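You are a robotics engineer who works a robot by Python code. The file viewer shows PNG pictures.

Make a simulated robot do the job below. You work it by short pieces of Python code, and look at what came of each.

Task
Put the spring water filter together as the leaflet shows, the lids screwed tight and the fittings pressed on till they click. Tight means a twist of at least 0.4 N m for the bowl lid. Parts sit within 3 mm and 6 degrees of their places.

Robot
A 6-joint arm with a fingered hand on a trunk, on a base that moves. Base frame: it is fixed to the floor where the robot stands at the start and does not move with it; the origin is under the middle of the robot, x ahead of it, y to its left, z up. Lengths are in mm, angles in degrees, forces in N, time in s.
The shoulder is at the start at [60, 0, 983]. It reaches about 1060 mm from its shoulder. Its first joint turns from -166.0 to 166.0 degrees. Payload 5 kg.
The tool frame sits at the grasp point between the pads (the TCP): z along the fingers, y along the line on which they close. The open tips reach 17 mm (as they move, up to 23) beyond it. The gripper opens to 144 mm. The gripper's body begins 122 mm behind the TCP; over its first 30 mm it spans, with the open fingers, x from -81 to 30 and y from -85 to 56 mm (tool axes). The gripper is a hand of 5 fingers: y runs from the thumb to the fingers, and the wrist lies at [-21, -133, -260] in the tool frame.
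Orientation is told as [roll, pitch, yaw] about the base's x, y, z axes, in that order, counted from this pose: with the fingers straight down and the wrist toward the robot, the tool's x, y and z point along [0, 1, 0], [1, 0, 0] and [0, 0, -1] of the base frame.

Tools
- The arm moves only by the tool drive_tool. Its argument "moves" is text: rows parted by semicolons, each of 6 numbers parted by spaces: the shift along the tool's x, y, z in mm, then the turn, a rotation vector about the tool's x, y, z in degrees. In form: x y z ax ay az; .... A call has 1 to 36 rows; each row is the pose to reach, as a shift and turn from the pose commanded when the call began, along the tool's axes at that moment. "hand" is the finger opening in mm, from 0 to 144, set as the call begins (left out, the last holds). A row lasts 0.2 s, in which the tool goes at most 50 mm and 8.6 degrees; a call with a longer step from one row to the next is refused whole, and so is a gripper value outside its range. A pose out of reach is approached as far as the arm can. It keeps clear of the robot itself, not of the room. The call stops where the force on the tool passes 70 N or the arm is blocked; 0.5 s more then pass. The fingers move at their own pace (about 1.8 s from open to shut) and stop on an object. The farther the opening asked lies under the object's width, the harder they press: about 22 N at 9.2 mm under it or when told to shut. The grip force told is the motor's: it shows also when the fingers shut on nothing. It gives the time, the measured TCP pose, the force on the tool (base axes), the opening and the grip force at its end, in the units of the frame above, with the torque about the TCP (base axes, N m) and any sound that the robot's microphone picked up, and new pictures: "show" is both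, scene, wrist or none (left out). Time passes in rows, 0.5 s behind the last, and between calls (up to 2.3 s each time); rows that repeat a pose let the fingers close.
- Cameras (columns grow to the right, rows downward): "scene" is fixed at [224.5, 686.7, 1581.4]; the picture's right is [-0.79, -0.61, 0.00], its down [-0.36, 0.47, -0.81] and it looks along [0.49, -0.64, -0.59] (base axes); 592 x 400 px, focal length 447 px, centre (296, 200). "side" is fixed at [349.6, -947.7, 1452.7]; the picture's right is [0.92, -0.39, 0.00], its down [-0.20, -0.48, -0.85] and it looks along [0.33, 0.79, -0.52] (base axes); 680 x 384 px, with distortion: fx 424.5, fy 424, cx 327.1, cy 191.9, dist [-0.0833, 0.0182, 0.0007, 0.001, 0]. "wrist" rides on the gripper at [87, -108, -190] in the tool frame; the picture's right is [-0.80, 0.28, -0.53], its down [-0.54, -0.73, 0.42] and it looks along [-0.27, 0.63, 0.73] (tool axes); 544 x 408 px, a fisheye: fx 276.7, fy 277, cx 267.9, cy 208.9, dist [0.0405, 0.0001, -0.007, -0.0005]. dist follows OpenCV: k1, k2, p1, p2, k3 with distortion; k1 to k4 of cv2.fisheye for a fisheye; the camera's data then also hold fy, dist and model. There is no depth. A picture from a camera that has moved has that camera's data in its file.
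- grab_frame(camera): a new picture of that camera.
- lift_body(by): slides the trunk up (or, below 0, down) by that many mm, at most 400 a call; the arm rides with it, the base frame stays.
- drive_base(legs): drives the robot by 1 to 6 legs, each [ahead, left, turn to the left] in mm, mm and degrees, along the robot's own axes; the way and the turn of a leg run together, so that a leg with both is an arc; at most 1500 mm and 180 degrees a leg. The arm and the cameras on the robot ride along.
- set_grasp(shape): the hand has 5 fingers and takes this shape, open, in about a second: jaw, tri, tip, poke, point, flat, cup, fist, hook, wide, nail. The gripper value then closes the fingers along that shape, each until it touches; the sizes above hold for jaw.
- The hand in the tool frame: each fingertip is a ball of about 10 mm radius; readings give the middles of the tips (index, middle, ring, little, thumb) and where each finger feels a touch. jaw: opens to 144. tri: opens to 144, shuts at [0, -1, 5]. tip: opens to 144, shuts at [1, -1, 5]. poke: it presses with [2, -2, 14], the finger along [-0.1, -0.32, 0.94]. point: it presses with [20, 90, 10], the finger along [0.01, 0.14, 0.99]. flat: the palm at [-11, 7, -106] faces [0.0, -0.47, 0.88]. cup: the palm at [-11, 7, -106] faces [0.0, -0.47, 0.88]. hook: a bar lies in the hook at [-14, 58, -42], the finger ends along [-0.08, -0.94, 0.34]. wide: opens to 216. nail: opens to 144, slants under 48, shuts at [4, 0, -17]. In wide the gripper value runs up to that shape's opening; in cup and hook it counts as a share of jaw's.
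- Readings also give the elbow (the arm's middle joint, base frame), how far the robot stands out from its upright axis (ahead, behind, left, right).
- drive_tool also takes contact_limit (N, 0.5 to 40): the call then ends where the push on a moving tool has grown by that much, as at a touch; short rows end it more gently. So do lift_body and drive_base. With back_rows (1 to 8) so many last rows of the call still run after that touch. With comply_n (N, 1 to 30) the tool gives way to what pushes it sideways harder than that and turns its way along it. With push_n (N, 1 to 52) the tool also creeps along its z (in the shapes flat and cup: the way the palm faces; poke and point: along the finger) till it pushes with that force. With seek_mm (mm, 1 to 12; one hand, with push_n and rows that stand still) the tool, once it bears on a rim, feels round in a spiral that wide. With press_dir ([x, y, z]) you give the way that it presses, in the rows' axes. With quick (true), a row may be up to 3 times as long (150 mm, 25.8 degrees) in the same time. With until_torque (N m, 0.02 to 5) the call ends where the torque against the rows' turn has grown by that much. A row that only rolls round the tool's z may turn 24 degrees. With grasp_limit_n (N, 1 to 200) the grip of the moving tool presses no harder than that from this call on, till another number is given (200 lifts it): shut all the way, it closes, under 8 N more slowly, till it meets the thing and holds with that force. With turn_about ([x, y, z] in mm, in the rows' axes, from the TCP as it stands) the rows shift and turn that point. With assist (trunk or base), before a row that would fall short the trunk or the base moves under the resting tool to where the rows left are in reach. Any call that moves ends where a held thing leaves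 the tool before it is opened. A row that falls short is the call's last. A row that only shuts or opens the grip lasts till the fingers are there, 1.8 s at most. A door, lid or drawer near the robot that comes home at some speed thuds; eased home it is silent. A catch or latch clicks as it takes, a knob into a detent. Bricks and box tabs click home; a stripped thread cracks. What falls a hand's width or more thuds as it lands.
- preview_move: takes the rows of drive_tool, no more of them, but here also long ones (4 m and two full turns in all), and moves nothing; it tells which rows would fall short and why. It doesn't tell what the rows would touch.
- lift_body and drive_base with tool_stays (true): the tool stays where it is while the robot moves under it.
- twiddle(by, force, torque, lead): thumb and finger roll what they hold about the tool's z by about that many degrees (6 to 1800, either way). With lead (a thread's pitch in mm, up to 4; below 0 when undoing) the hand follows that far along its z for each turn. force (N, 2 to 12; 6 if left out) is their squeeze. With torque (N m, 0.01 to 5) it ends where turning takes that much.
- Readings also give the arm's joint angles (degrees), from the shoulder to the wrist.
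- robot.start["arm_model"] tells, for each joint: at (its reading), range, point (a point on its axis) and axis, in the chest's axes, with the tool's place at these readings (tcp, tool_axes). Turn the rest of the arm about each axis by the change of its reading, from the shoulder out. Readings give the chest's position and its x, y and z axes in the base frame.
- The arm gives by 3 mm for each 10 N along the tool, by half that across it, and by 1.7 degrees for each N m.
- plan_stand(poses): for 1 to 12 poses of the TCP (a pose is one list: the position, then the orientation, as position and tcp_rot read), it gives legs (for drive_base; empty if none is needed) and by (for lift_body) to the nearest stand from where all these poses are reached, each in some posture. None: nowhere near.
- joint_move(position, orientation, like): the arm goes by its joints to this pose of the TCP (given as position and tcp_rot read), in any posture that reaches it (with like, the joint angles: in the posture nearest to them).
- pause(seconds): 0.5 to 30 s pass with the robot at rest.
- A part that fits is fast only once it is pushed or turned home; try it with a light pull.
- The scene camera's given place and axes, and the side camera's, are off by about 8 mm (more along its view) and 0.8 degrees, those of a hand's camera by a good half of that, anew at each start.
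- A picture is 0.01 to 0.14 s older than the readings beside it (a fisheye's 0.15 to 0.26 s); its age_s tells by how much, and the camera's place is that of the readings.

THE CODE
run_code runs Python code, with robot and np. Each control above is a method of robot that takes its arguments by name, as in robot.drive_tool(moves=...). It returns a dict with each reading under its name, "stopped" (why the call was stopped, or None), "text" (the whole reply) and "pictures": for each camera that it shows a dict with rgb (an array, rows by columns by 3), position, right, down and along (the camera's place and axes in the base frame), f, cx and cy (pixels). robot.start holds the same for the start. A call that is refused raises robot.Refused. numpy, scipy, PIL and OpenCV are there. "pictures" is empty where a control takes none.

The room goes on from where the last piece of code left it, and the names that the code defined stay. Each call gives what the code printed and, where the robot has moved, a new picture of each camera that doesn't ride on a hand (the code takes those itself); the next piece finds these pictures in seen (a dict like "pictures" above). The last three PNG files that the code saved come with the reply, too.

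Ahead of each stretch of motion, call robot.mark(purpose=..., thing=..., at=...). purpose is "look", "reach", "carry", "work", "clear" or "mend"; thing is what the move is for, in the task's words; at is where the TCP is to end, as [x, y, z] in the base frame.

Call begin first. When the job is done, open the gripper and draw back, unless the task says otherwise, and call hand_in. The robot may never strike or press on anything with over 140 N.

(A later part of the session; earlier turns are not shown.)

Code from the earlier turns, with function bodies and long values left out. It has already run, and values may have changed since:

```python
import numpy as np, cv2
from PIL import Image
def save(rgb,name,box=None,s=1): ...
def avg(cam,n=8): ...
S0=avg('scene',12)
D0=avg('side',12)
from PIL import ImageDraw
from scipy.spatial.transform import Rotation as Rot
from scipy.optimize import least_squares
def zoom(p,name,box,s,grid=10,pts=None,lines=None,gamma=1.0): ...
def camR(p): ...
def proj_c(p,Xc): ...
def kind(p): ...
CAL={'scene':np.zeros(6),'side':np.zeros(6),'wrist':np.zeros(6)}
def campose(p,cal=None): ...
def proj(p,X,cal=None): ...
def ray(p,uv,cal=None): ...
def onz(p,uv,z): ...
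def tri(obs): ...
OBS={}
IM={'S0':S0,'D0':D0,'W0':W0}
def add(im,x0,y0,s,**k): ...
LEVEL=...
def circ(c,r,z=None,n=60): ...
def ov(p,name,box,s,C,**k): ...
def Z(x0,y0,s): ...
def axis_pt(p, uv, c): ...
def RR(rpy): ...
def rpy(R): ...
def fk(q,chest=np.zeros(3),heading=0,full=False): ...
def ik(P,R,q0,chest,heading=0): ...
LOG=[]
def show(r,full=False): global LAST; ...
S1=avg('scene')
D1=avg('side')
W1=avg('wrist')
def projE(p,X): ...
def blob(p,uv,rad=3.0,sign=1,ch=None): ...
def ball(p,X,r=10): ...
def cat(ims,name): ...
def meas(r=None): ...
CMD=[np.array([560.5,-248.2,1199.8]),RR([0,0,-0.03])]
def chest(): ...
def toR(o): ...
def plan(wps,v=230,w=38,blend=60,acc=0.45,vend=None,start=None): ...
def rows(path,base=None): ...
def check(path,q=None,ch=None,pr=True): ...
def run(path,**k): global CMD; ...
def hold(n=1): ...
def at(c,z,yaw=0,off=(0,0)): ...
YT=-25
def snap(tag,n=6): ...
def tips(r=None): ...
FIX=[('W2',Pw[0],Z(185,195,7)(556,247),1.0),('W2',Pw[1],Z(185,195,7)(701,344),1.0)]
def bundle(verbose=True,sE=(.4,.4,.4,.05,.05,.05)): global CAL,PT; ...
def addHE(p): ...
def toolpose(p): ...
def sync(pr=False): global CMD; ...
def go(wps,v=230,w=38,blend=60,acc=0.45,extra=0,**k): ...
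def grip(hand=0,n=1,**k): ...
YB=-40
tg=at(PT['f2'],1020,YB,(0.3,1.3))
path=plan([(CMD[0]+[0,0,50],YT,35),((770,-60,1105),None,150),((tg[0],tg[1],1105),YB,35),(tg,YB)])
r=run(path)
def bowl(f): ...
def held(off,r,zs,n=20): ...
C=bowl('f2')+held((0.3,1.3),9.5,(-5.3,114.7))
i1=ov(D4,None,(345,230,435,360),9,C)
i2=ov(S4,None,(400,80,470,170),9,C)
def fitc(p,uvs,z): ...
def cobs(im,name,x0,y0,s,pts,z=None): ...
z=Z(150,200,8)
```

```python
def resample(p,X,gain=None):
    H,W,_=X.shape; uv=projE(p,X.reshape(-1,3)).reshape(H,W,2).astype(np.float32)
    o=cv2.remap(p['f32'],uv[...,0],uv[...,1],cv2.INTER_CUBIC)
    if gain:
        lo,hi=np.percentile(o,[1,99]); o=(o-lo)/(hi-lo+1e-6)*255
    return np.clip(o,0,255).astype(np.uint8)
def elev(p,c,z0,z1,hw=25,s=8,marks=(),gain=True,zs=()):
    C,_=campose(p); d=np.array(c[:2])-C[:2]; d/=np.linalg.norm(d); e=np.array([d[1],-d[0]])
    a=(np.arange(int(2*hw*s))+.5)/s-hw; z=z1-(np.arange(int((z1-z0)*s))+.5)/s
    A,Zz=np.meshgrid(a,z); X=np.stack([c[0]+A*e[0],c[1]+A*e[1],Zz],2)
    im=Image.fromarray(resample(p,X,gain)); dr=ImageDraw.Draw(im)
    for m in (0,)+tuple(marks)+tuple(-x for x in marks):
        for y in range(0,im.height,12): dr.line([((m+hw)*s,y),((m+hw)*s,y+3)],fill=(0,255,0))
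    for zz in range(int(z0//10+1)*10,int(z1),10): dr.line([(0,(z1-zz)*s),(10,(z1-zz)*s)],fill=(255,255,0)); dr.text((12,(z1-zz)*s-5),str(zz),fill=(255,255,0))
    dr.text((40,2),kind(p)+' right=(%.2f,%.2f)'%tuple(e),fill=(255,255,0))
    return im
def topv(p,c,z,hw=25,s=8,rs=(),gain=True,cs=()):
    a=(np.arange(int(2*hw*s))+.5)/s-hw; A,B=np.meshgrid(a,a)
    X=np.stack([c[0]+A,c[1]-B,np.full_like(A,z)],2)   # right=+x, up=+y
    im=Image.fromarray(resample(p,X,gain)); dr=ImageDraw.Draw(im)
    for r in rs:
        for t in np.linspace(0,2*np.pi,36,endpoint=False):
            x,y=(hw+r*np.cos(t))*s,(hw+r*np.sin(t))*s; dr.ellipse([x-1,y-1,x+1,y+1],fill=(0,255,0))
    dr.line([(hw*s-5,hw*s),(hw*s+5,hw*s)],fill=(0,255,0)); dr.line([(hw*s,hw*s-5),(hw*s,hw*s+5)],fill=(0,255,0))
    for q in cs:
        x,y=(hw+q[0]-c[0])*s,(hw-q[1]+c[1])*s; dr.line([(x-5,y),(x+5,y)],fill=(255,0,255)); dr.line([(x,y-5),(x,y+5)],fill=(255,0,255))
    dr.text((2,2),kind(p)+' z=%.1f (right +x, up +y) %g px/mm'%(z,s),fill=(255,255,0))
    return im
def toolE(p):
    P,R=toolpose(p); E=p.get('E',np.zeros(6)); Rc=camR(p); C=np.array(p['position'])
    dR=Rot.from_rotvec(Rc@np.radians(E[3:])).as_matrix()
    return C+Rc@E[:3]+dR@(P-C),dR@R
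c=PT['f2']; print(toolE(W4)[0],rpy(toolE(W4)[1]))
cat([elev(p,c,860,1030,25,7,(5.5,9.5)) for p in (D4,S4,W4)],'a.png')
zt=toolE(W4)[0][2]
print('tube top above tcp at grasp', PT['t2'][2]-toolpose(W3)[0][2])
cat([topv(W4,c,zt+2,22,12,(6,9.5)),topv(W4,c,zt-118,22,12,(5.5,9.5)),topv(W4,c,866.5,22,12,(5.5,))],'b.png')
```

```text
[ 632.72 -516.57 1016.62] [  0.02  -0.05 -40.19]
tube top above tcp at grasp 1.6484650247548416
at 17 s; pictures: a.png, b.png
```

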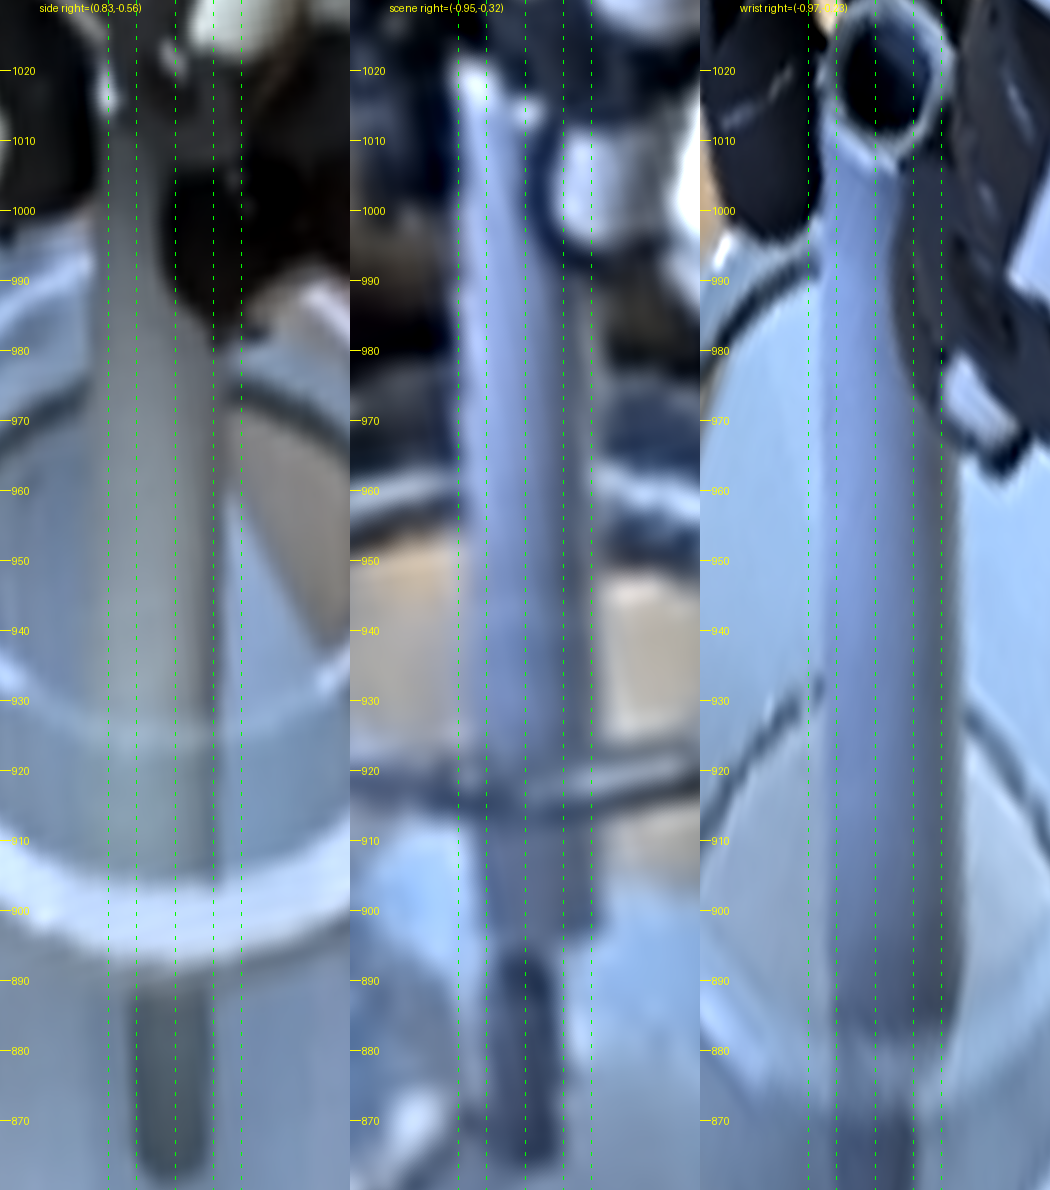

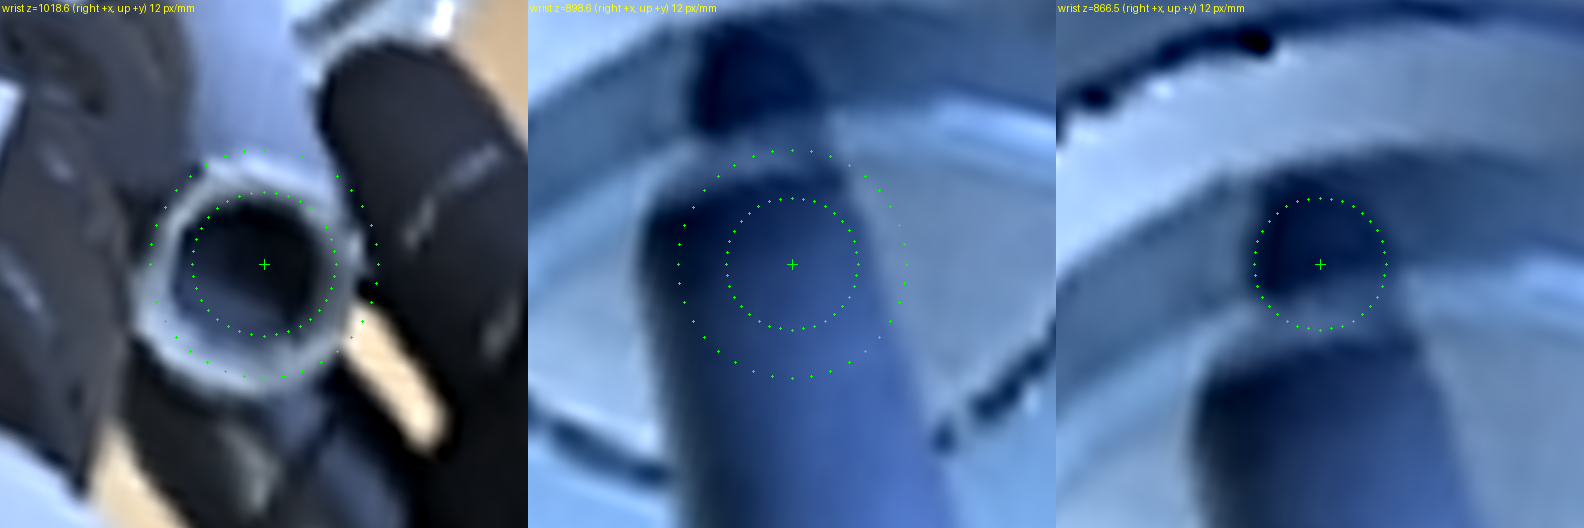

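```python
P=CMD[0].copy()
r=go([(P+[2.6,0.2,-3],None,2),(P+[2.6,0.2,-35],CMD[1])],v=25,acc=0.2,contact_limit=3)
print(CMD[0]-P)
snap(5)
cat([elev(p,c,855,1000,25,7,(5.5,9.5)) for p in (D5,S5,W5)],'a.png')
```

```text
stopped: None | t=19.1 position=[635.8, -517.0, 984.4] tcp_rot=[0.0, 0.0, -40.1] contact_force=[0.1, -0.3, 1.9] wrist_torque=[-0.02, 0.0, 0.01] opening=8.7 grip_force=9.7
    {'touch': [[8.2, 8.0, 5.6], [-6.8, 7.5, 5.6], None, None, [0.7, -8.2, 3.7]], "joints allow a turn about the tool's z of": [110.0, -60.0]}
    meas-cmd [ 0.5 -1.3  3.3] [-0.   0.1  0.1]
    pose [ 634.7 -516.6  983.9] [ -0.03   0.01 -40.07] vs cmd [-0.6 -1.   2.8] vs read [-1.1  0.4 -0.5]
[  1.98  -0.78 -32.21]
at 19 s; pictures: scene, side, a.png
```

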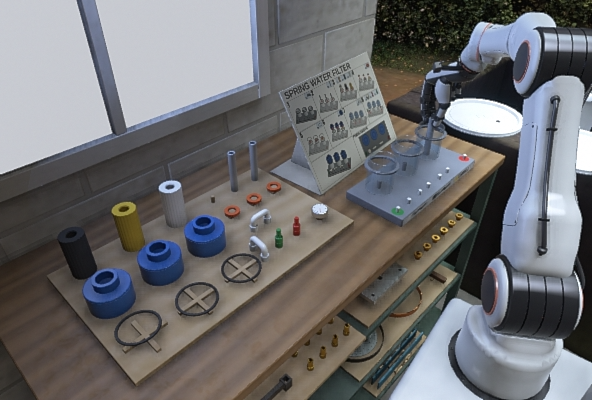

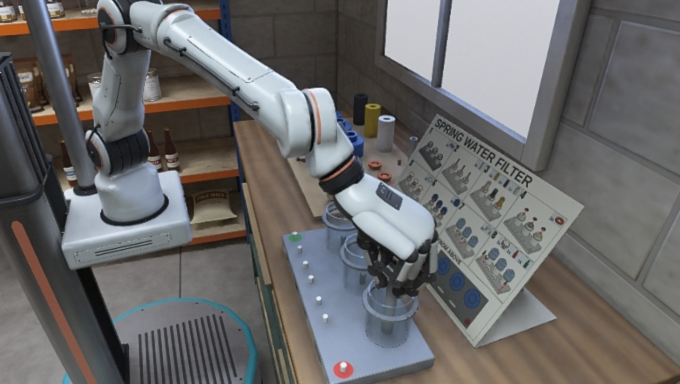

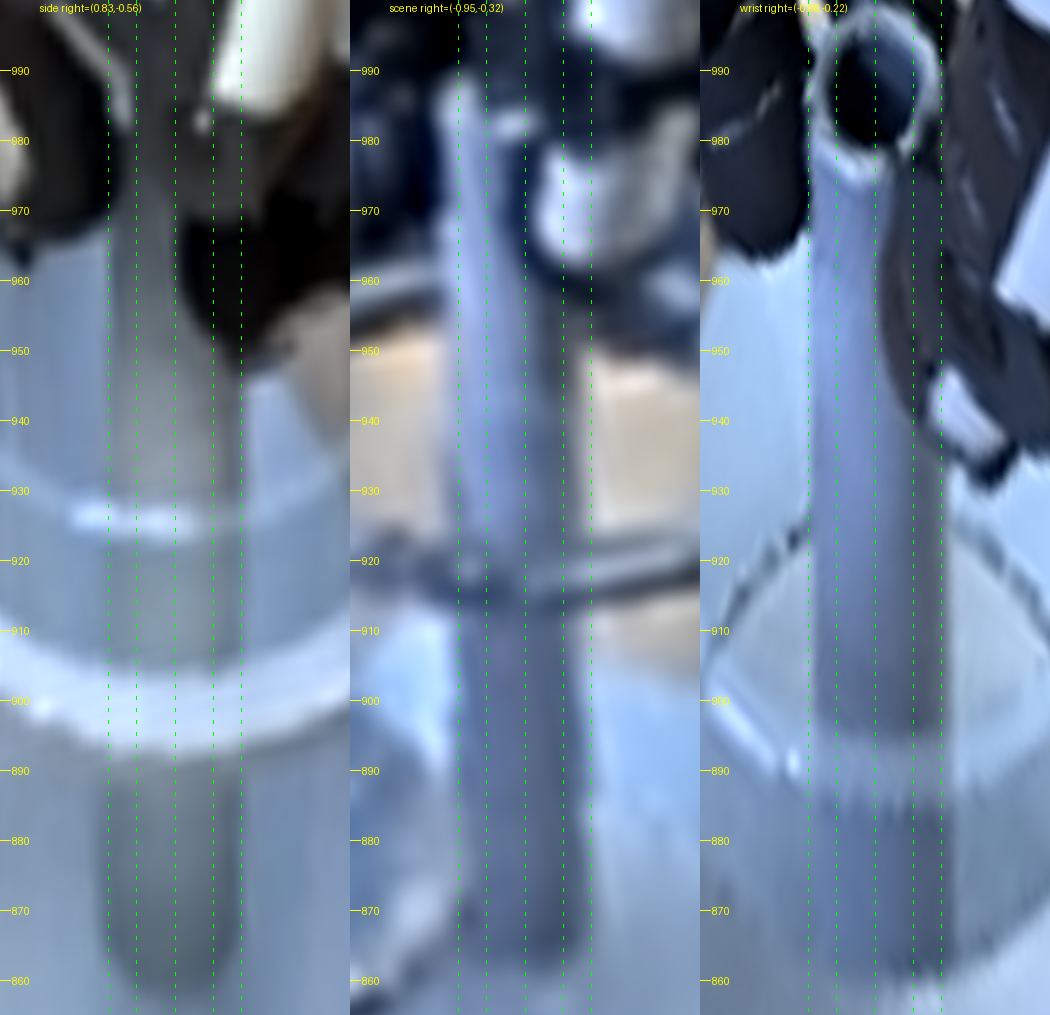

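```python
TOUCH=[('t2',np.array([988.7,44.0]),0.6),('f2',np.array([636.9,-517.2]),0.7)]
import inspect
def bundle(verbose=True,sE=(.7,.7,.7,.05,.05,.05)):
    global CAL,PT
    names=[n for n in OBS if len(OBS[n])>=2]
    X0=np.array([tri([(IM[i],uv) for i,uv in OBS[n].items()]) for n in names])
    byim={}
    for j,n in enumerate(names):
        for i,uv in OBS[n].items(): byim.setdefault(i,[]).append((j,uv))
    byim={i:(np.array([a for a,b in v]),np.array([b for a,b in v])) for i,v in byim.items()}
    ks=['scene','side','wrist']
    wims=[i for i in byim if kind(IM[i])=='wrist']
    def f(x,rep=False):
        cal={k:x[6*a:6*a+6] for a,k in enumerate(ks)}; E=x[18:18+6*len(wims)].reshape(-1,6); X=x[18+6*len(wims):].reshape(-1,3)
        r=[]
        for i,(js,uv) in byim.items():
            c=cal
            if i in wims: c=dict(cal); c['wrist']=cal['wrist']+E[wims.index(i)]
            e=proj(IM[i],X[js],c)-uv
            if rep: print(i,'rms %.2f'%np.sqrt((e**2).mean()),[(names[j],np.round(a,1).tolist()) for j,a in zip(js,e) if np.abs(a).max()>0.7], E[wims.index(i)].round(2) if i in wims else '')
            r.append(e.ravel()/0.25)
        for i,Xf,uv,sg in FIX:
            e=proj(IM[i],Xf,cal)[0]-uv; r.append(e/sg)
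            if rep: print('  fix',i,e.round(1))
        r+= [cal['scene']/[5,5,12,.5,.5,.5],cal['side']/[5,5,12,.5,.5,.5],cal['wrist']/[3,3,5,.3,.3,.3],(E/sE).ravel()]
        P=dict(zip(names,X))
        for n,xy,sg in TOUCH:
            e=P[n][:len(xy)]-xy; r.append(e/sg)
            if rep: print('  touch',n,e.round(1))
        for g in LEVEL:
            z=np.array([P[n][2] for n in g if n in P]); r.append((z-z.mean())/0.2)
        return np.concatenate(r)
    x0=np.concatenate([np.concatenate([CAL[k] for k in ks]),np.zeros(6*len(wims)),X0.ravel()])
    s=least_squares(f,x0,loss='soft_l1',f_scale=2.0,x_scale='jac',max_nfev=40)
    if verbose: f(s.x,True)
    CAL={k:s.x[6*a:6*a+6] for a,k in enumerate(ks)}
    PT.update(dict(zip(names,s.x[18+6*len(wims):].reshape(-1,3))))
    for a,i in enumerate(wims): IM[i]['E']=s.x[18+6*a:24+6*a]
    if verbose:
        print({k:np.round(v,2).tolist() for k,v in CAL.items()})
        print('; '.join(f'{n} {PT[n].round(1).tolist()}' for n in names))
bundle()
def sync(pr=False):
    global CMD
    p=robot.grab_frame(camera='wrist')['pictures']['wrist']; p=dict(p); p['read']=LAST; addHE(p)
    P,R=toolpose(p); P=(P+meas()[0])/2
    if pr: print('    pose',P.round(1),rpy(R).round(2),'vs cmd',(P-CMD[0]).round(1),'cam-read',2*(P-meas()[0]).round(1))
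    CMD=[P,R]; return P,R
TO=(0.6,1.5)
robot.mark(purpose='clear',thing='first tube',at=[CMD[0][0],CMD[0][1],1030])
grip(32)
tg=at(PT['t1'],1003,YT,TO)
robot.mark(purpose='reach',thing='second tube',at=[tg[0],tg[1],968])
path=plan([(CMD[0]+[0,0,60],YB,40),((780,-90,1050),None,150),(tg+[0,0,40],YT,35),(tg,YT)])
check(path); run(path); sync(True)
snap(6)
c=PT['t1']
cat([topv(W6,c,c[2],22,12,(6,10)),elev(S6,c,940,1030,25,7,(10,)),elev(D6,c,940,1030,25,7,(10,))],'b.png')
```

```text
S0 rms 0.15 [] 
D0 rms 0.16 [] 
W0 rms 0.13 [] [-0.79 -0.42 -0.01  0.02 -0.02  0.03]
W1 rms 0.09 [] [ 0.07  0.14  0.7  -0.02  0.01 -0.02]
W4 rms 0.07 [] [ 0.96 -0.17  0.15  0.01  0.02 -0.01]
W2 rms 0.10 [] [-0.47  0.19 -1.01 -0.01 -0.02 -0.  ]
  fix W2 [0.7 0.6]
  fix W2 [-0.2  0.1]
  touch t2 [ 0.3 -0.3]
  touch f2 [-0.3 -0.1]
{'scene': [0.81, -4.63, 22.93, -0.55, 0.3, -0.05], 'side': [-1.0, 1.01, 7.51, 0.33, -0.42, -0.43], 'wrist': [-1.16, 2.42, -3.96, -0.05, -0.15, 0.04]}
s0 [573.8, -203.2, 881.3]; s1 [567.9, -255.1, 881.2]; s2 [562.2, -307.7, 881.2]; s3 [557.3, -352.3, 881.2]; s4 [550.7, -411.7, 881.2]; s5 [545.6, -456.5, 881.2]; s6 [534.3, -560.3, 881.2]; gd [574.0, -203.2, 868.3]; rd [534.4, -560.2, 868.3]; bFL [549.3, -182.4, 868.1]; bBL [725.6, -200.6, 868.1]; f0 [663.8, -268.1, 942.6]; f1 [650.4, -392.8, 942.6]; f2 [636.6, -517.3, 942.6]; t0 [973.1, -105.0, 974.9]; t1 [980.9, -30.3, 975.0]; t2 [989.0, 43.7, 975.0]; w0 [894.4, -96.1, 870.4]; w1 [901.1, -21.9, 870.5]; w2 [909.2, 52.7, 870.4]; ga [725.7, -73.2, 884.5]; red [734.6, 11.3, 906.0]; grn [741.1, 70.5, 905.9]; l0 [879.3, 171.0, 925.1]; l1 [892.1, 289.2, 925.2]; cw [1000.6, 157.8, 963.2]; pFR [651.4, -119.7, 854.6]; pFL [715.8, 493.1, 854.6]; o0 [755.4, 184.1, 864.3]; o1 [767.0, 303.8, 864.4]; o2 [804.7, 420.6, 862.2]; lf [788.4,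 -172.8, 844.4]; l2 [904.6, 408.2, 925.1]; cy [1014.5, 276.1, 963.2]; ck [1026.6, 394.8, 963.3]
stopped: None | t=20.6 position=[635.3, -518.6, 984.1] tcp_rot=[0.1, 0.0, -40.1] contact_force=[0.5, -0.5, 0.6] wrist_torque=[-0.02, 0.02, 0.0] opening=33.5 grip_force=0.0
    {'mean force': [-0.01, -0.08, 0.8], "joints allow a turn about the tool's z of": [110.0, -60.0]}
    meas-cmd [ 0.6 -2.   0.2] [ 0.1 -0.1 -0. ]
    tips [[13.2, 25.9, 5.8], [-11.3, 25.7, 5.2], [-35.3, -9.6, -81.1], [-52.4, -12.0, -89.1], [0.1, -26.9, 4.3]]
rows 18 err 0.0 maxstep [5. 7. 0. 9. 5. 4. 7.] min q5 41 min q3 72 end [  7.  31.   0.  73. -29.  48.  15.]
stopped: None | t=25.3 position=[978.7, -31.9, 1001.6] tcp_rot=[0.1, 0.1, -25.1] contact_force=[0.4, 0.8, -0.2] wrist_torque=[0.0, -0.01, 0.01] opening=33.6 grip_force=0.0
    {"joints allow a turn about the tool's z of": [60.0, -80.0]}
    meas-cmd [-0.6 -1.6 -1.4] [ 0.1  0.  -0.1]
    pose [ 978.   -32.1 1001.8] [  0.02   0.06 -25.09] vs cmd [-1.3 -1.9 -1.2] cam-read [-1.4 -0.4  0.4]
at 25 s; pictures: scene, side, b.png
```

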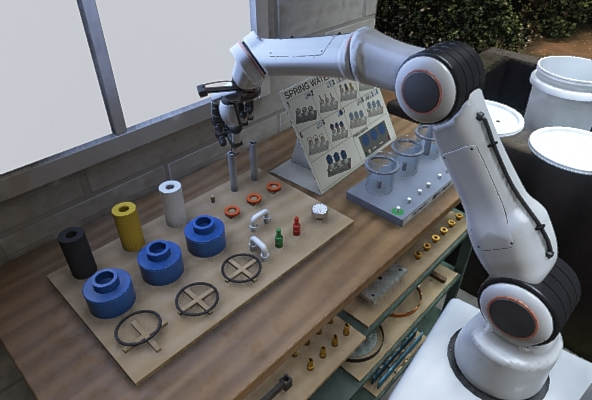

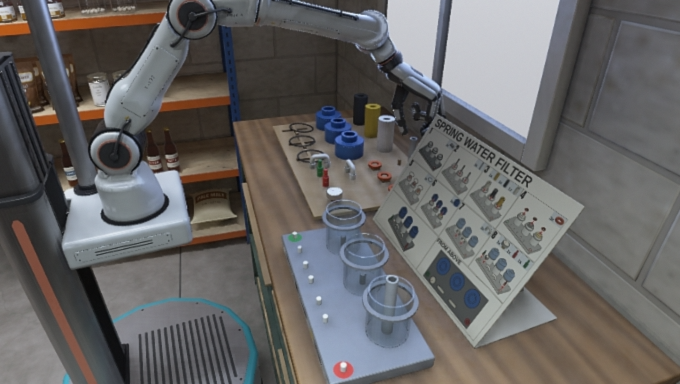

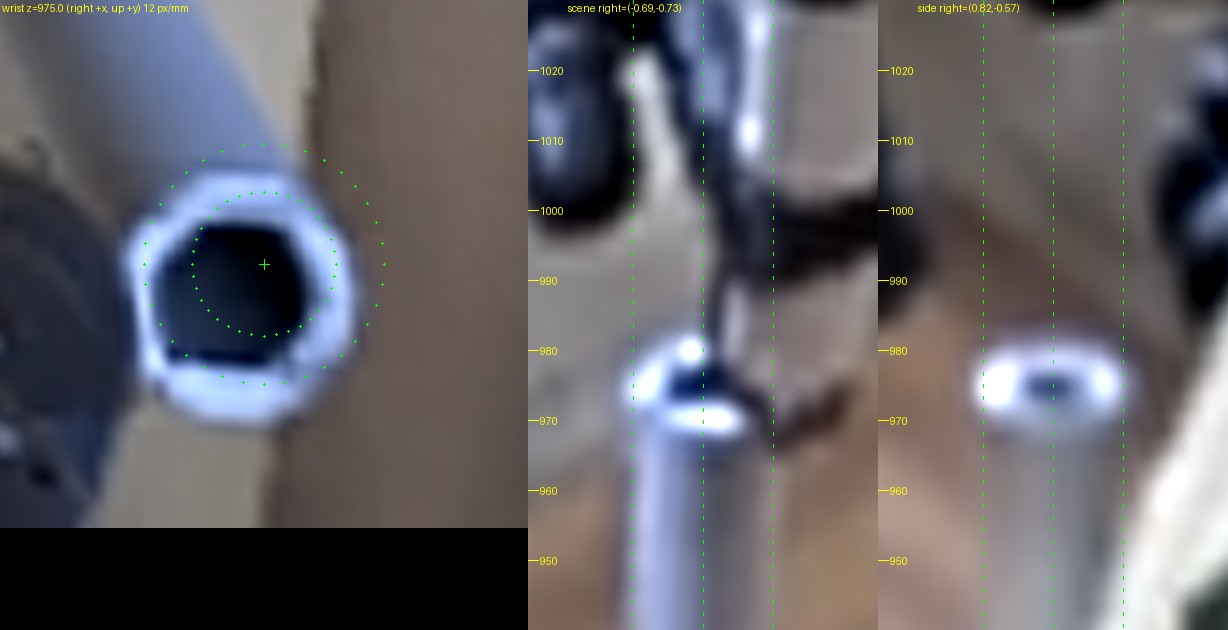

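```python
def sync(pr=True,g=0.25):
    global CMD
    p=robot.grab_frame(camera='wrist')['pictures']['wrist']; p=dict(p); p['read']=LAST; addHE(p)
    P,R=toolpose(p); Pm=(P+meas()[0])/2
    dr=Rot.from_matrix(R@CMD[1].T).as_rotvec()
    if pr: print('    cmd',CMD[0].round(1),rpy(CMD[1]).round(2),'| cam-cmd',(P-CMD[0]).round(1),np.degrees(dr).round(2),'read-cmd',(meas()[0]-CMD[0]).round(1))
    CMD=[CMD[0]+g*(Pm-CMD[0]),Rot.from_rotvec(min(1,g*1.3)*dr).as_matrix()@CMD[1]]
def run(path,**k):
    global CMD
    out=None
    for a in range(0,len(path),36):
        seg=path[a:a+36]
        r=robot.drive_tool(moves=rows(seg),**k); show(r); out=r
        if r['stopped'] or any(x in k for x in ('push_n','comply_n','seek_mm')): CMD=list(meas(r))
        else: CMD=[seg[-1][0].copy(),seg[-1][1].copy()]
        if r['stopped']: print(r['text']); break
    return out
def show(r,full=False):
    global LAST
    LAST=r; LOG.append({k:v for k,v in r.items() if k!='pictures'})
    if full: print(r['text']); return
    ks=['t','position','tcp_rot','contact_force','wrist_torque','opening','grip_force']
    known=ks+['stopped','text','pictures','shape','fingertips','joint angles','elbow','trunk travel left (down, up)','robot x, y, heading','stands out','chest position','chest axes',"joints allow a turn about the tool's z of"]
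    print('STOP '+str(r['stopped']) if r['stopped'] else 'ok','|',' '.join(f'{k[:9]}={r.get(k)}' for k in ks),{k:v for k,v in r.items() if k not in known})
def anchor(p,seen_xy,true_xy):
    # the wrist picture p puts a known thing at seen_xy: shift the tool's pose into the map's frame
    global CMD
    P,R=toolpose(p); d=np.array(true_xy[:2])-np.array(seen_xy[:2]); new=np.array([P[0]+d[0],P[1]+d[1],(P[2]+CMD[0][2])/2])
    print('    anchor',new.round(1),'was',CMD[0].round(1)); CMD=[new,CMD[1]]
anchor(W6,PT['t1'][:2]+[-2.3,-2.8],PT['t1'])
go([(at(PT['t1'],969.5,YT,TO),YT)],v=100)
r=grip(0,grasp_limit_n=10)
assert r['opening']>5 and sum(t is not None for t in r['touch'])==3
tg=at(PT['f1'],1019,YB,TO)
robot.mark(purpose='carry',thing='second tube',at=[tg[0],tg[1],983])
path=plan([(CMD[0]+[0,0,65],YT,35),((770,-90,1105),None,120),((tg[0],tg[1],1105),YB,35),(tg,YB)])
check(path); run(path); sync()
snap(7); c=PT['f1']
cat([elev(p,c,860,1030,25,7,(5.5,10)) for p in (D7,S7,W7)],'a.png')
```

```text
    anchor [ 979.6  -29.6 1001.9] was [ 978.   -32.1 1001.8]
ok | t=26.6 position=[979.9, -31.7, 970.8] tcp_rot=[0.1, 0.2, -25.1] contact_f=[0.4, -0.2, 0.0] wrist_tor=[-0.02, -0.01, -0.04] opening=33.6 grip_forc=0.1 {}
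    cmd [979.3 -30.3 969.5] [  0.   0. -25.] | cam-cmd [-0.1 -1.3  0.6] [ 0.14  0.12 -0.04] read-cmd [ 0.6 -1.4  1.3]
ok | t=28.1 position=[980.0, -31.6, 970.9] tcp_rot=[0.1, 0.2, -25.1] contact_f=[-0.4, -0.4, -0.6] wrist_tor=[-0.03, 0.0, -0.02] opening=9.2 grip_forc=6.8 {'mean force': [0.32, 0.12, 0.13], 'touch': [[6.8, 7.4, 6.7], [-5.8, 5.1, 5.0], None, None, [0.3, -8.9, 3.9]]}
    tips [[12.8, 12.9, 5.9], [-13.0, 11.0, 5.4], [-35.1, -10.2, -81.3], [-50.7, -11.4, -89.6], [0.6, -18.8, 4.1]]
rows 17 err 0.0 maxstep [6. 7. 0. 8. 4. 6. 6.] min q5 40 min q3 72 end [ 53.  11.   0.  99.   3.  40. -32.]
ok | t=32.6 position=[648.2, -392.7, 1020.7] tcp_rot=[-0.2, 0.1, -39.8] contact_f=[-0.6, -0.2, -0.7] wrist_tor=[-0.01, 0.02, -0.01] opening=9.2 grip_forc=9.9 {'touch': [[6.6, 7.1, 5.9], [-6.6, 5.0, 5.2], None, None, [-0.9, -9.7, 3.1]]}
    cmd [ 648.8 -392.3 1019. ] [  0.   0. -40.] | cam-cmd [ 0.8 -1.5  0. ] [-0.08  0.18  0.03] read-cmd [-0.6 -0.4  1.7]
at 33 s; pictures: scene, side, a.png
```

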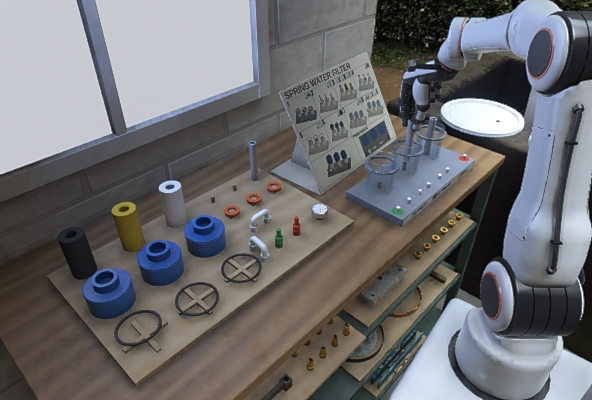

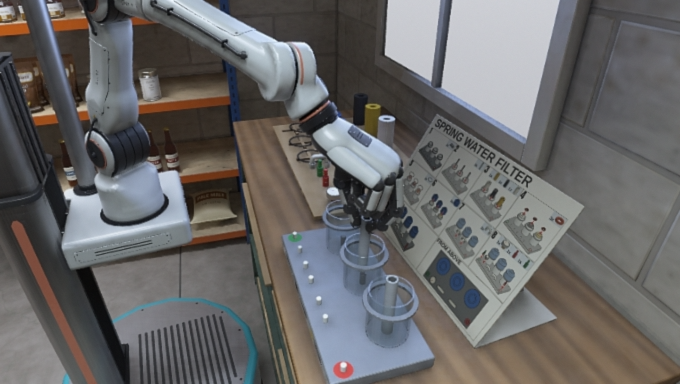

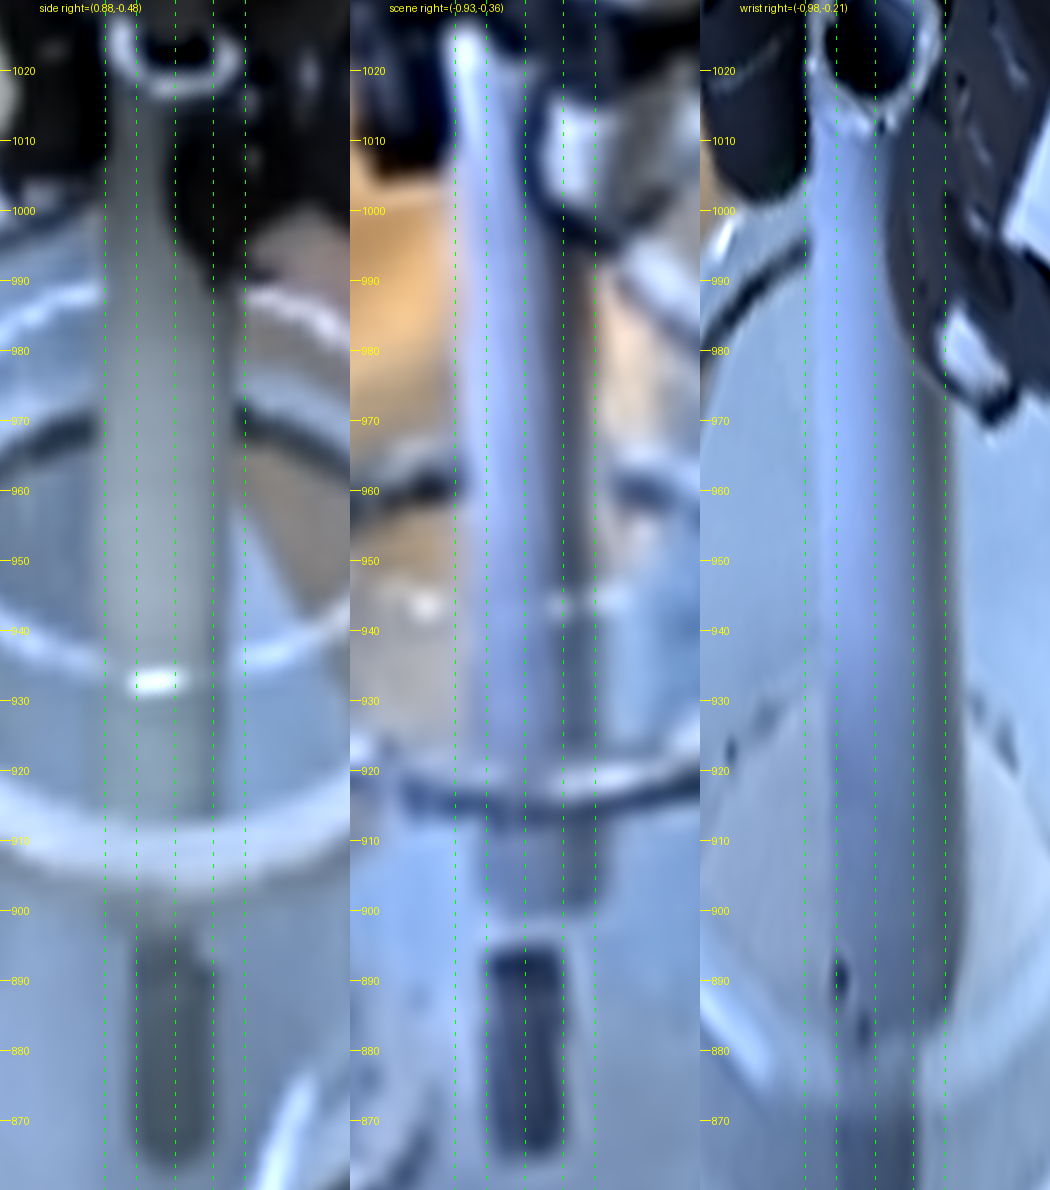

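```python
def tilt(R,dx,dy,L):
    # turn the tool so that a point L below the TCP moves by dx, dy
    return Rot.from_rotvec([dy/L,-dx/L,0]).as_matrix()@R
P=CMD[0].copy(); Rn=tilt(CMD[1],2.9,0.5,115)
r=go([(P+[0,0,-5],Rn,2),(P+[0,0,-38.5],Rn)],v=25,w=6,acc=0.2,contact_limit=3)
snap(8)
cat([elev(p,c,855,1000,25,7,(5.5,10)) for p in (D8,S8,W8)],'a.png')
```

```text
STOP stopped in row 9: the force on the tool changed by as much as was asked; the commanded pose now lies on the row's line, as far along as the tool got | t=35.0 position=[647.2, -394.4, 984.9] tcp_rot=[1.2, -0.7, -39.8] contact_f=[0.7, 0.1, 1.0] wrist_tor=[-0.01, -0.01, -0.03] opening=9.1 grip_forc=9.7 {'touch': [[7.3, 6.8, 6.5], [-7.1, 5.5, 5.6], None, None, [-0.4, -9.0, 3.6]], 'stopped in row 9': "the force on the tool changed by as much as was asked; the commanded pose now lies on the row's line, as far along as the tool got"}
t: 35.0
position: [647.2, -394.4, 984.9]
tcp_rot: [1.2, -0.7, -39.8]
contact_force: [0.7, 0.1, 1.0]
wrist_torque: [-0.01, -0.01, -0.03]
opening: 9.1
grip_force: 9.7
shape: tri
fingertips: [[11.5, 11.2, 5.9], [-11.6, 11.0, 4.1], [-34.5, -6.1, -92.6], [-52.9, -7.7, -99.9], [-0.5, -18.2, 4.1]]
touch: [[7.3, 6.8, 6.5], [-7.1, 5.5, 5.6], -, -, [-0.4, -9.0, 3.6]]
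joint angles: [53.9, 12.4, 0.0, 102.5, 10.5, 34.6, -36.3]
elbow: [297.1, -10.1, 1379.8]
joints allow a turn about the tool's z of: [0.0, -100.0]
trunk travel left (down, up): [-452.0, 138.0]
robot x, y, heading: [168.9, 85.8, 0.1]
stands out: [537.0, 319.0, 319.0, 563.0]
chest position: [170.6, 79.6, 1042.5]
chest axes: [[1.0, 0.0, -0.0005], [0.0, 1.0, 0.0008], [0.0005, -0.0008, 1.0]]
stopped in row 9: the force on the tool changed by as much as was asked; the commanded pose now lies on the row's line, as far along as the tool got
    cmd [ 647.2 -394.4  984.9] [  1.2  -0.7 -39.8] | cam-cmd [ 1.5  1.  -0.7] [-0.06 -0.08 -0.13] read-cmd [0. 0. 0.]
at 35 s; pictures: scene, side, a.png
```

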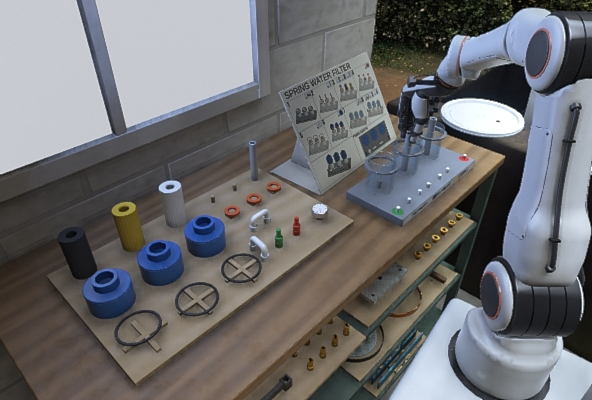

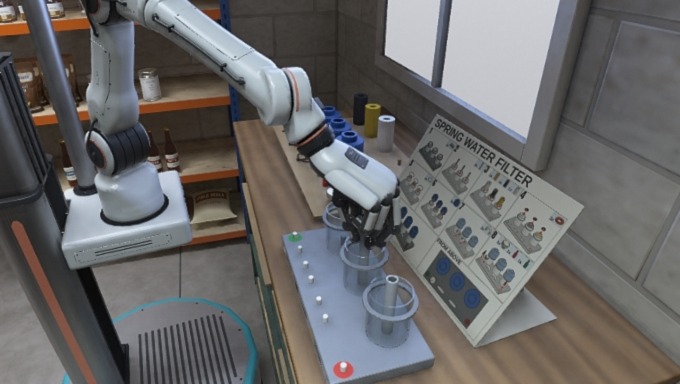

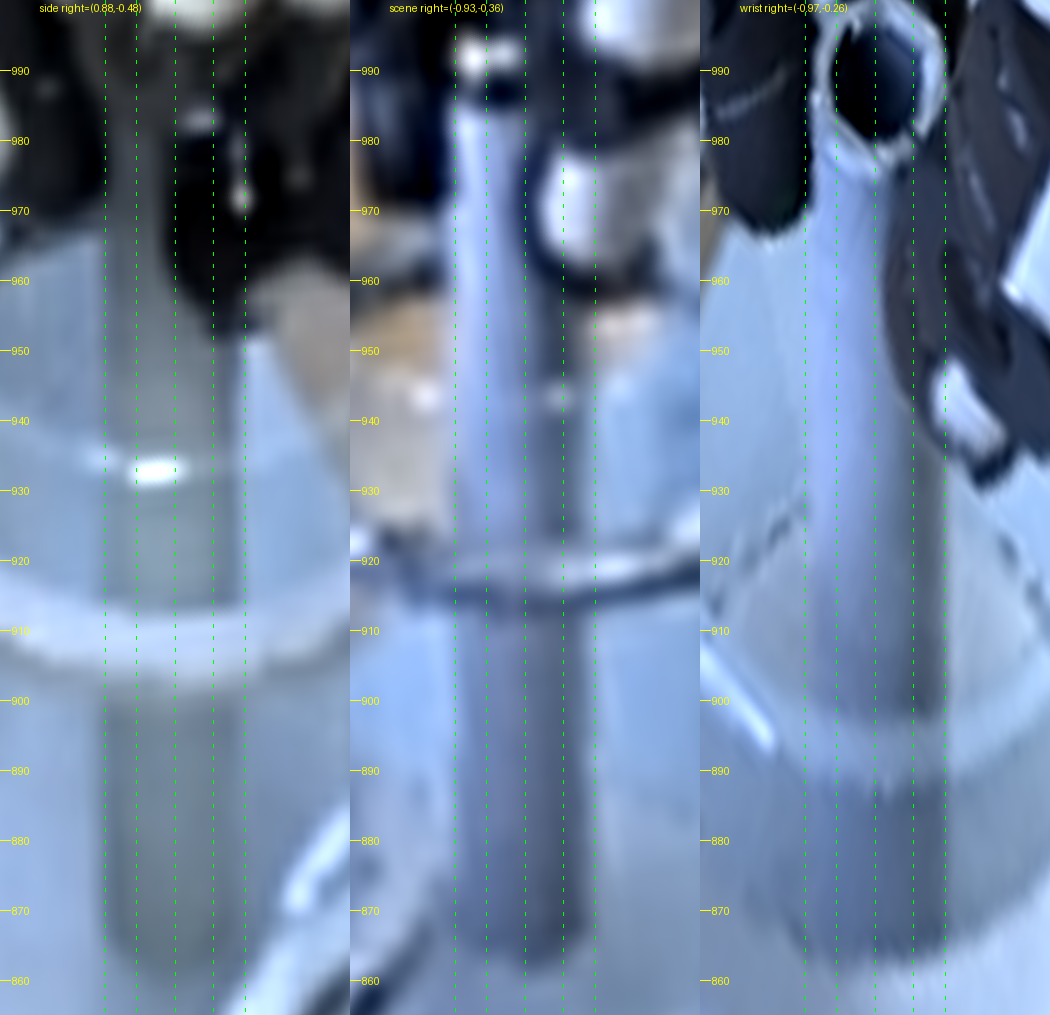

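```python
def toolview(p,P,R,o,e1,e2,r1,r2,s=4):
    a=np.arange(r1[0],r1[1],1/s); b=np.arange(r2[0],r2[1],1/s); A,B=np.meshgrid(a,b)
    X=P+(np.array(o)+A[...,None]*np.array(e1)+B[...,None]*np.array(e2))@R.T
    im=Image.fromarray((255*(resample(p,X)/255.)**0.6).astype(np.uint8)); dr=ImageDraw.Draw(im)
    for x in range(int(r1[0]//20+1)*20,r1[1],20):
        dr.text(((x-r1[0])*s,0),str(x),fill=(255,255,0))
        for y in range(int(r2[0]//20+1)*20,r2[1],20):
            X_,Y_=(x-r1[0])*s,(y-r2[0])*s; dr.ellipse([X_-1,Y_-1,X_+1,Y_+1],fill=(0,255,0))
    for y in range(int(r2[0]//20+1)*20,r2[1],20): dr.text((0,(y-r2[0])*s),str(y),fill=(255,255,0))
    return im
P,R=meas(D2['read'])
cat([toolview(D2,P,R,(-12,0,0),(0,1,0),(0,0,1),(-110,110),(-200,30),3.5),toolview(D2,P,R,(-60,0,0),(0,1,0),(0,0,1),(-110,110),(-200,30),3.5)],'a.png')
P,R=meas(D1['read'])
cat([toolview(S1,P,R,(12,0,0),(0,1,0),(0,0,1),(-110,110),(-200,30),3.5),toolview(S7,*meas(S7['read']),(12,0,0),(0,1,0),(0,0,1),(-110,110),(-200,30),3.5)],'b.png')
LTL=tri([(S0,(260+95/5-.5,40+263/5-.5)),(D0,(360+385/5-.5,100+68/5-.5)),(W1,(670/2.5-.5,242/2.5-.5))]); LTR=tri([(S0,(260+533/5-.5,40+58/5-.5)),(D0,(360+1122/5-.5,100+530/5-.5))])
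print(LTL,LTR,PT['lf'],'fin',onz(S0,(291,161),846),onz(S0,(310,169),846),'plate',onz(S0,(269,171),846))
```

```text
Traceback (most recent call last):
  File "code24", line 14, in <module>
    P,R=meas(D1['read'])
             ~~^^^^^^^^
KeyError: 'read'
at 35 s; pictures: a.png
```

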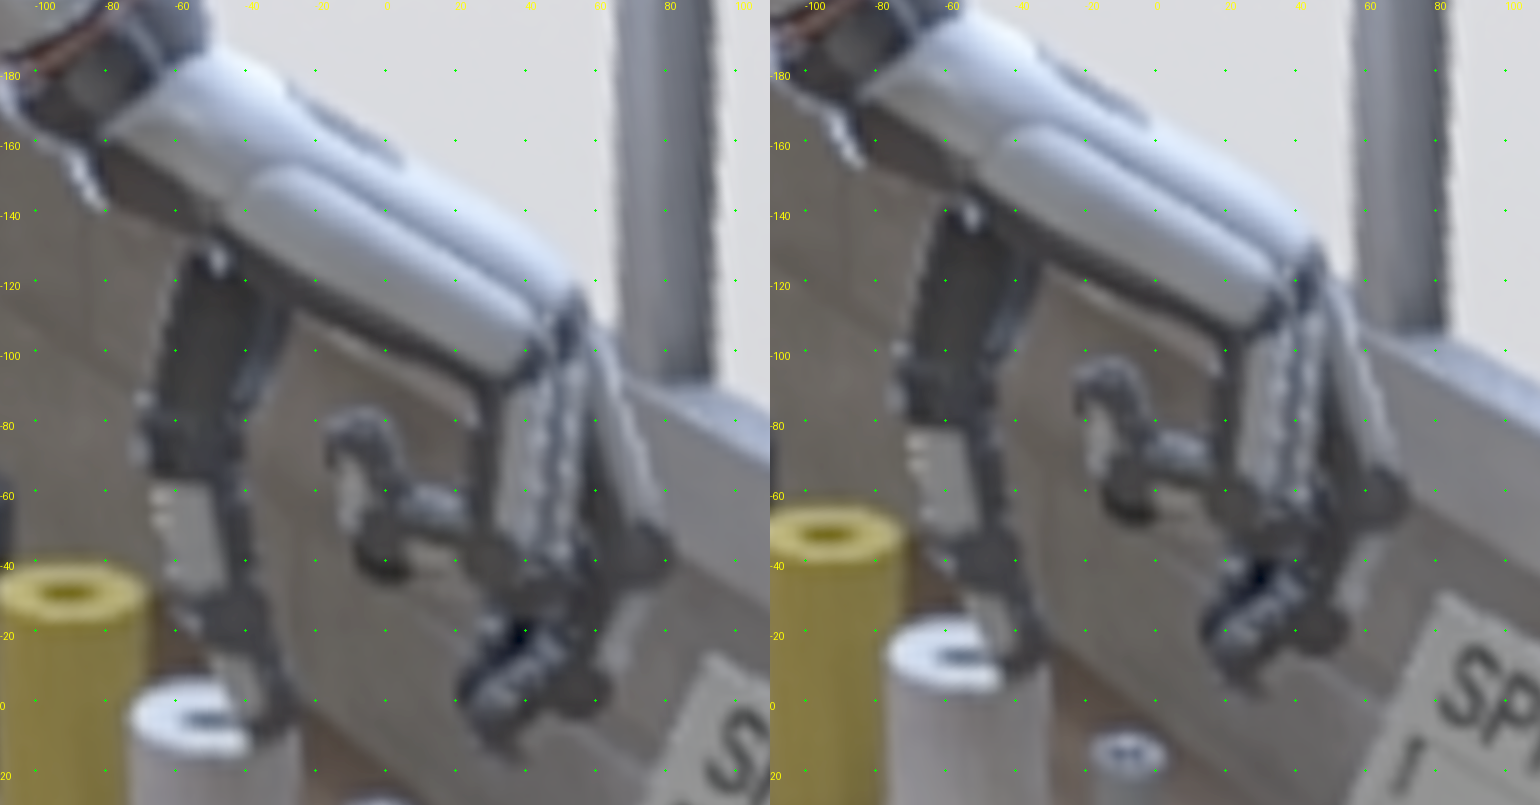

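```python
LTL=tri([(S0,(260+95/5-.5,40+263/5-.5)),(D0,(360+385/5-.5,100+68/5-.5)),(W1,(670/2.5-.5,242/2.5-.5))]); LTR=tri([(S0,(260+533/5-.5,40+58/5-.5)),(D0,(360+1122/5-.5,100+530/5-.5))])
print(LTL,LTR,PT['lf'],'fin',onz(S0,(291,161),846),onz(S0,(310,169),846),'plate',onz(S0,(269,171),846))
def lean(yaw,a): return RR([0,0,yaw])@Rot.from_euler('x',-a,degrees=True).as_matrix()   # a>0: wrist goes down/back, finger side up
print(lean(0,4)@np.array([0,-133,-260.]))
# crude hand model: spheres (x,y,z,r) in the tool frame
def handpts(op=34):
    o=op/2+10; S=[]
    def cap(a,b,r,n=6): S.extend([(*p,r) for p in np.linspace(a,b,n)])
    for x in (12,-12):
        pip=(x,min(90,62+op*0.22),-45); dip=(x,o+22,-6); cap((x,45,-112),pip,11); cap(pip,dip,10,4); cap(dip,(x,o,6),10,3)
    cap((-38,40,-112),(-38,38,-55),11); cap((-38,38,-55),(-36,-5,-52),10); cap((-62,25,-112),(-60,20,-62),11); cap((-60,20,-62),(-54,-10,-62),10)
    for x in (15,-10,-35,-62): cap((x,35,-118),(x*0.7-5,-60,-165),19)
    cap((0,-45,-130),(0,-30-o*0.7,-75),20); cap((0,-30-o*0.7,-75),(0,-o,4),12)
    cap((-20,-75,-180),(-21,-133,-260),45); cap((20,-100,-200),(87,-108,-195),22)
    return np.array(S)
def leaf_clear(path,op=34):
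    H=handpts(op); a=PT['lf']; u=LTR-LTL; v=LTL-a
    G=np.array([a+u*i+v*j for i in np.r_[0,0.02,0.05,0.1,np.linspace(.15,1,18)] for j in np.linspace(0,1,40)])
    from scipy.spatial import cKDTree; T=cKDTree(G)
    return np.array([ (T.query(P+H[:,:3]@R.T)[0]-H[:,3]).min() for P,R in path]).round(0)
R0t=lean(-90,4)
tg=np.array([*PT['t0'][:2],1000])-R0t@np.array([*TO,5])*[1,1,0]
path=plan([(CMD[0]+[0,0,55],YB,40),((770,-60,1035),None,150),((950,-35,1010),R0t,50),(tg,R0t)])
check(path); print(leaf_clear(path), leaf_clear([(tg-[0,0,31],R0t)]))
```

```text
[ 936.12 -176.67 1104.15] [ 919.01 -596.3  1104.54] [ 788.4  -172.79  844.38] fin [ 959.04 -258.04  846.  ] [ 886.04 -256.89  846.  ] plate [ 976.28 -173.43  846.  ]
[-150.81    0.    250.09]
rows 16 err 0.0 maxstep [ 7. 11.  0. 16. 12.  9. 19.] min q5 35 min q3 36 end [  3.  54.   0.  36. -75. 106.  55.]
[142. 155. 153. 143. 133. 123. 113. 100.  85.  77.  67.  57.  56.  44.  32.  27.] [29.]
at 35 s; pictures: none, as the robot has not moved
```

```python
robot.mark(purpose='clear',thing='second tube',at=[CMD[0][0],CMD[0][1],1035])
grip(32)
robot.mark(purpose='reach',thing='third tube',at=[tg[0],tg[1],969])
path=plan([(CMD[0]+[0,0,55],YB,40),((770,-60,1035),None,150),((950,-35,1010),R0t,50),(tg,R0t)],v=200)
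run(path); sync()
snap(9)
c=PT['t0']
cat([topv(W9,c,c[2],22,12,(6,10)),zoom(W9,None,(100,60,450,408),2.2,grid=50)],'b.png')
```

```text
ok | t=36.5 position=[647.3, -394.3, 984.7] tcp_rot=[1.2, -0.7, -39.8] contact_f=[-0.5, 0.8, 0.0] wrist_tor=[0.02, -0.01, 0.01] opening=33.3 grip_forc=0.1 {'mean force': [0.04, -0.07, 0.41]}
    tips [[11.6, 25.7, 4.9], [-11.9, 25.5, 5.6], [-35.0, -10.0, -82.3], [-51.6, -11.1, -89.7], [-0.1, -26.6, 4.8]]
ok | t=41.3 position=[974.2, -103.1, 999.8] tcp_rot=[0.0, -4.3, -89.8] contact_f=[0.3, -0.8, -0.4] wrist_tor=[0.02, 0.02, 0.02] opening=33.3 grip_forc=0.1 {}
    cmd [ 972.5 -103.1 1000. ] [  0.  -4. -90.] | cam-cmd [ 1.9  0.9 -0.7] [-0.34  0.01  0.28] read-cmd [ 1.7  0.  -0.2]
at 41 s; pictures: scene, side, b.png
```

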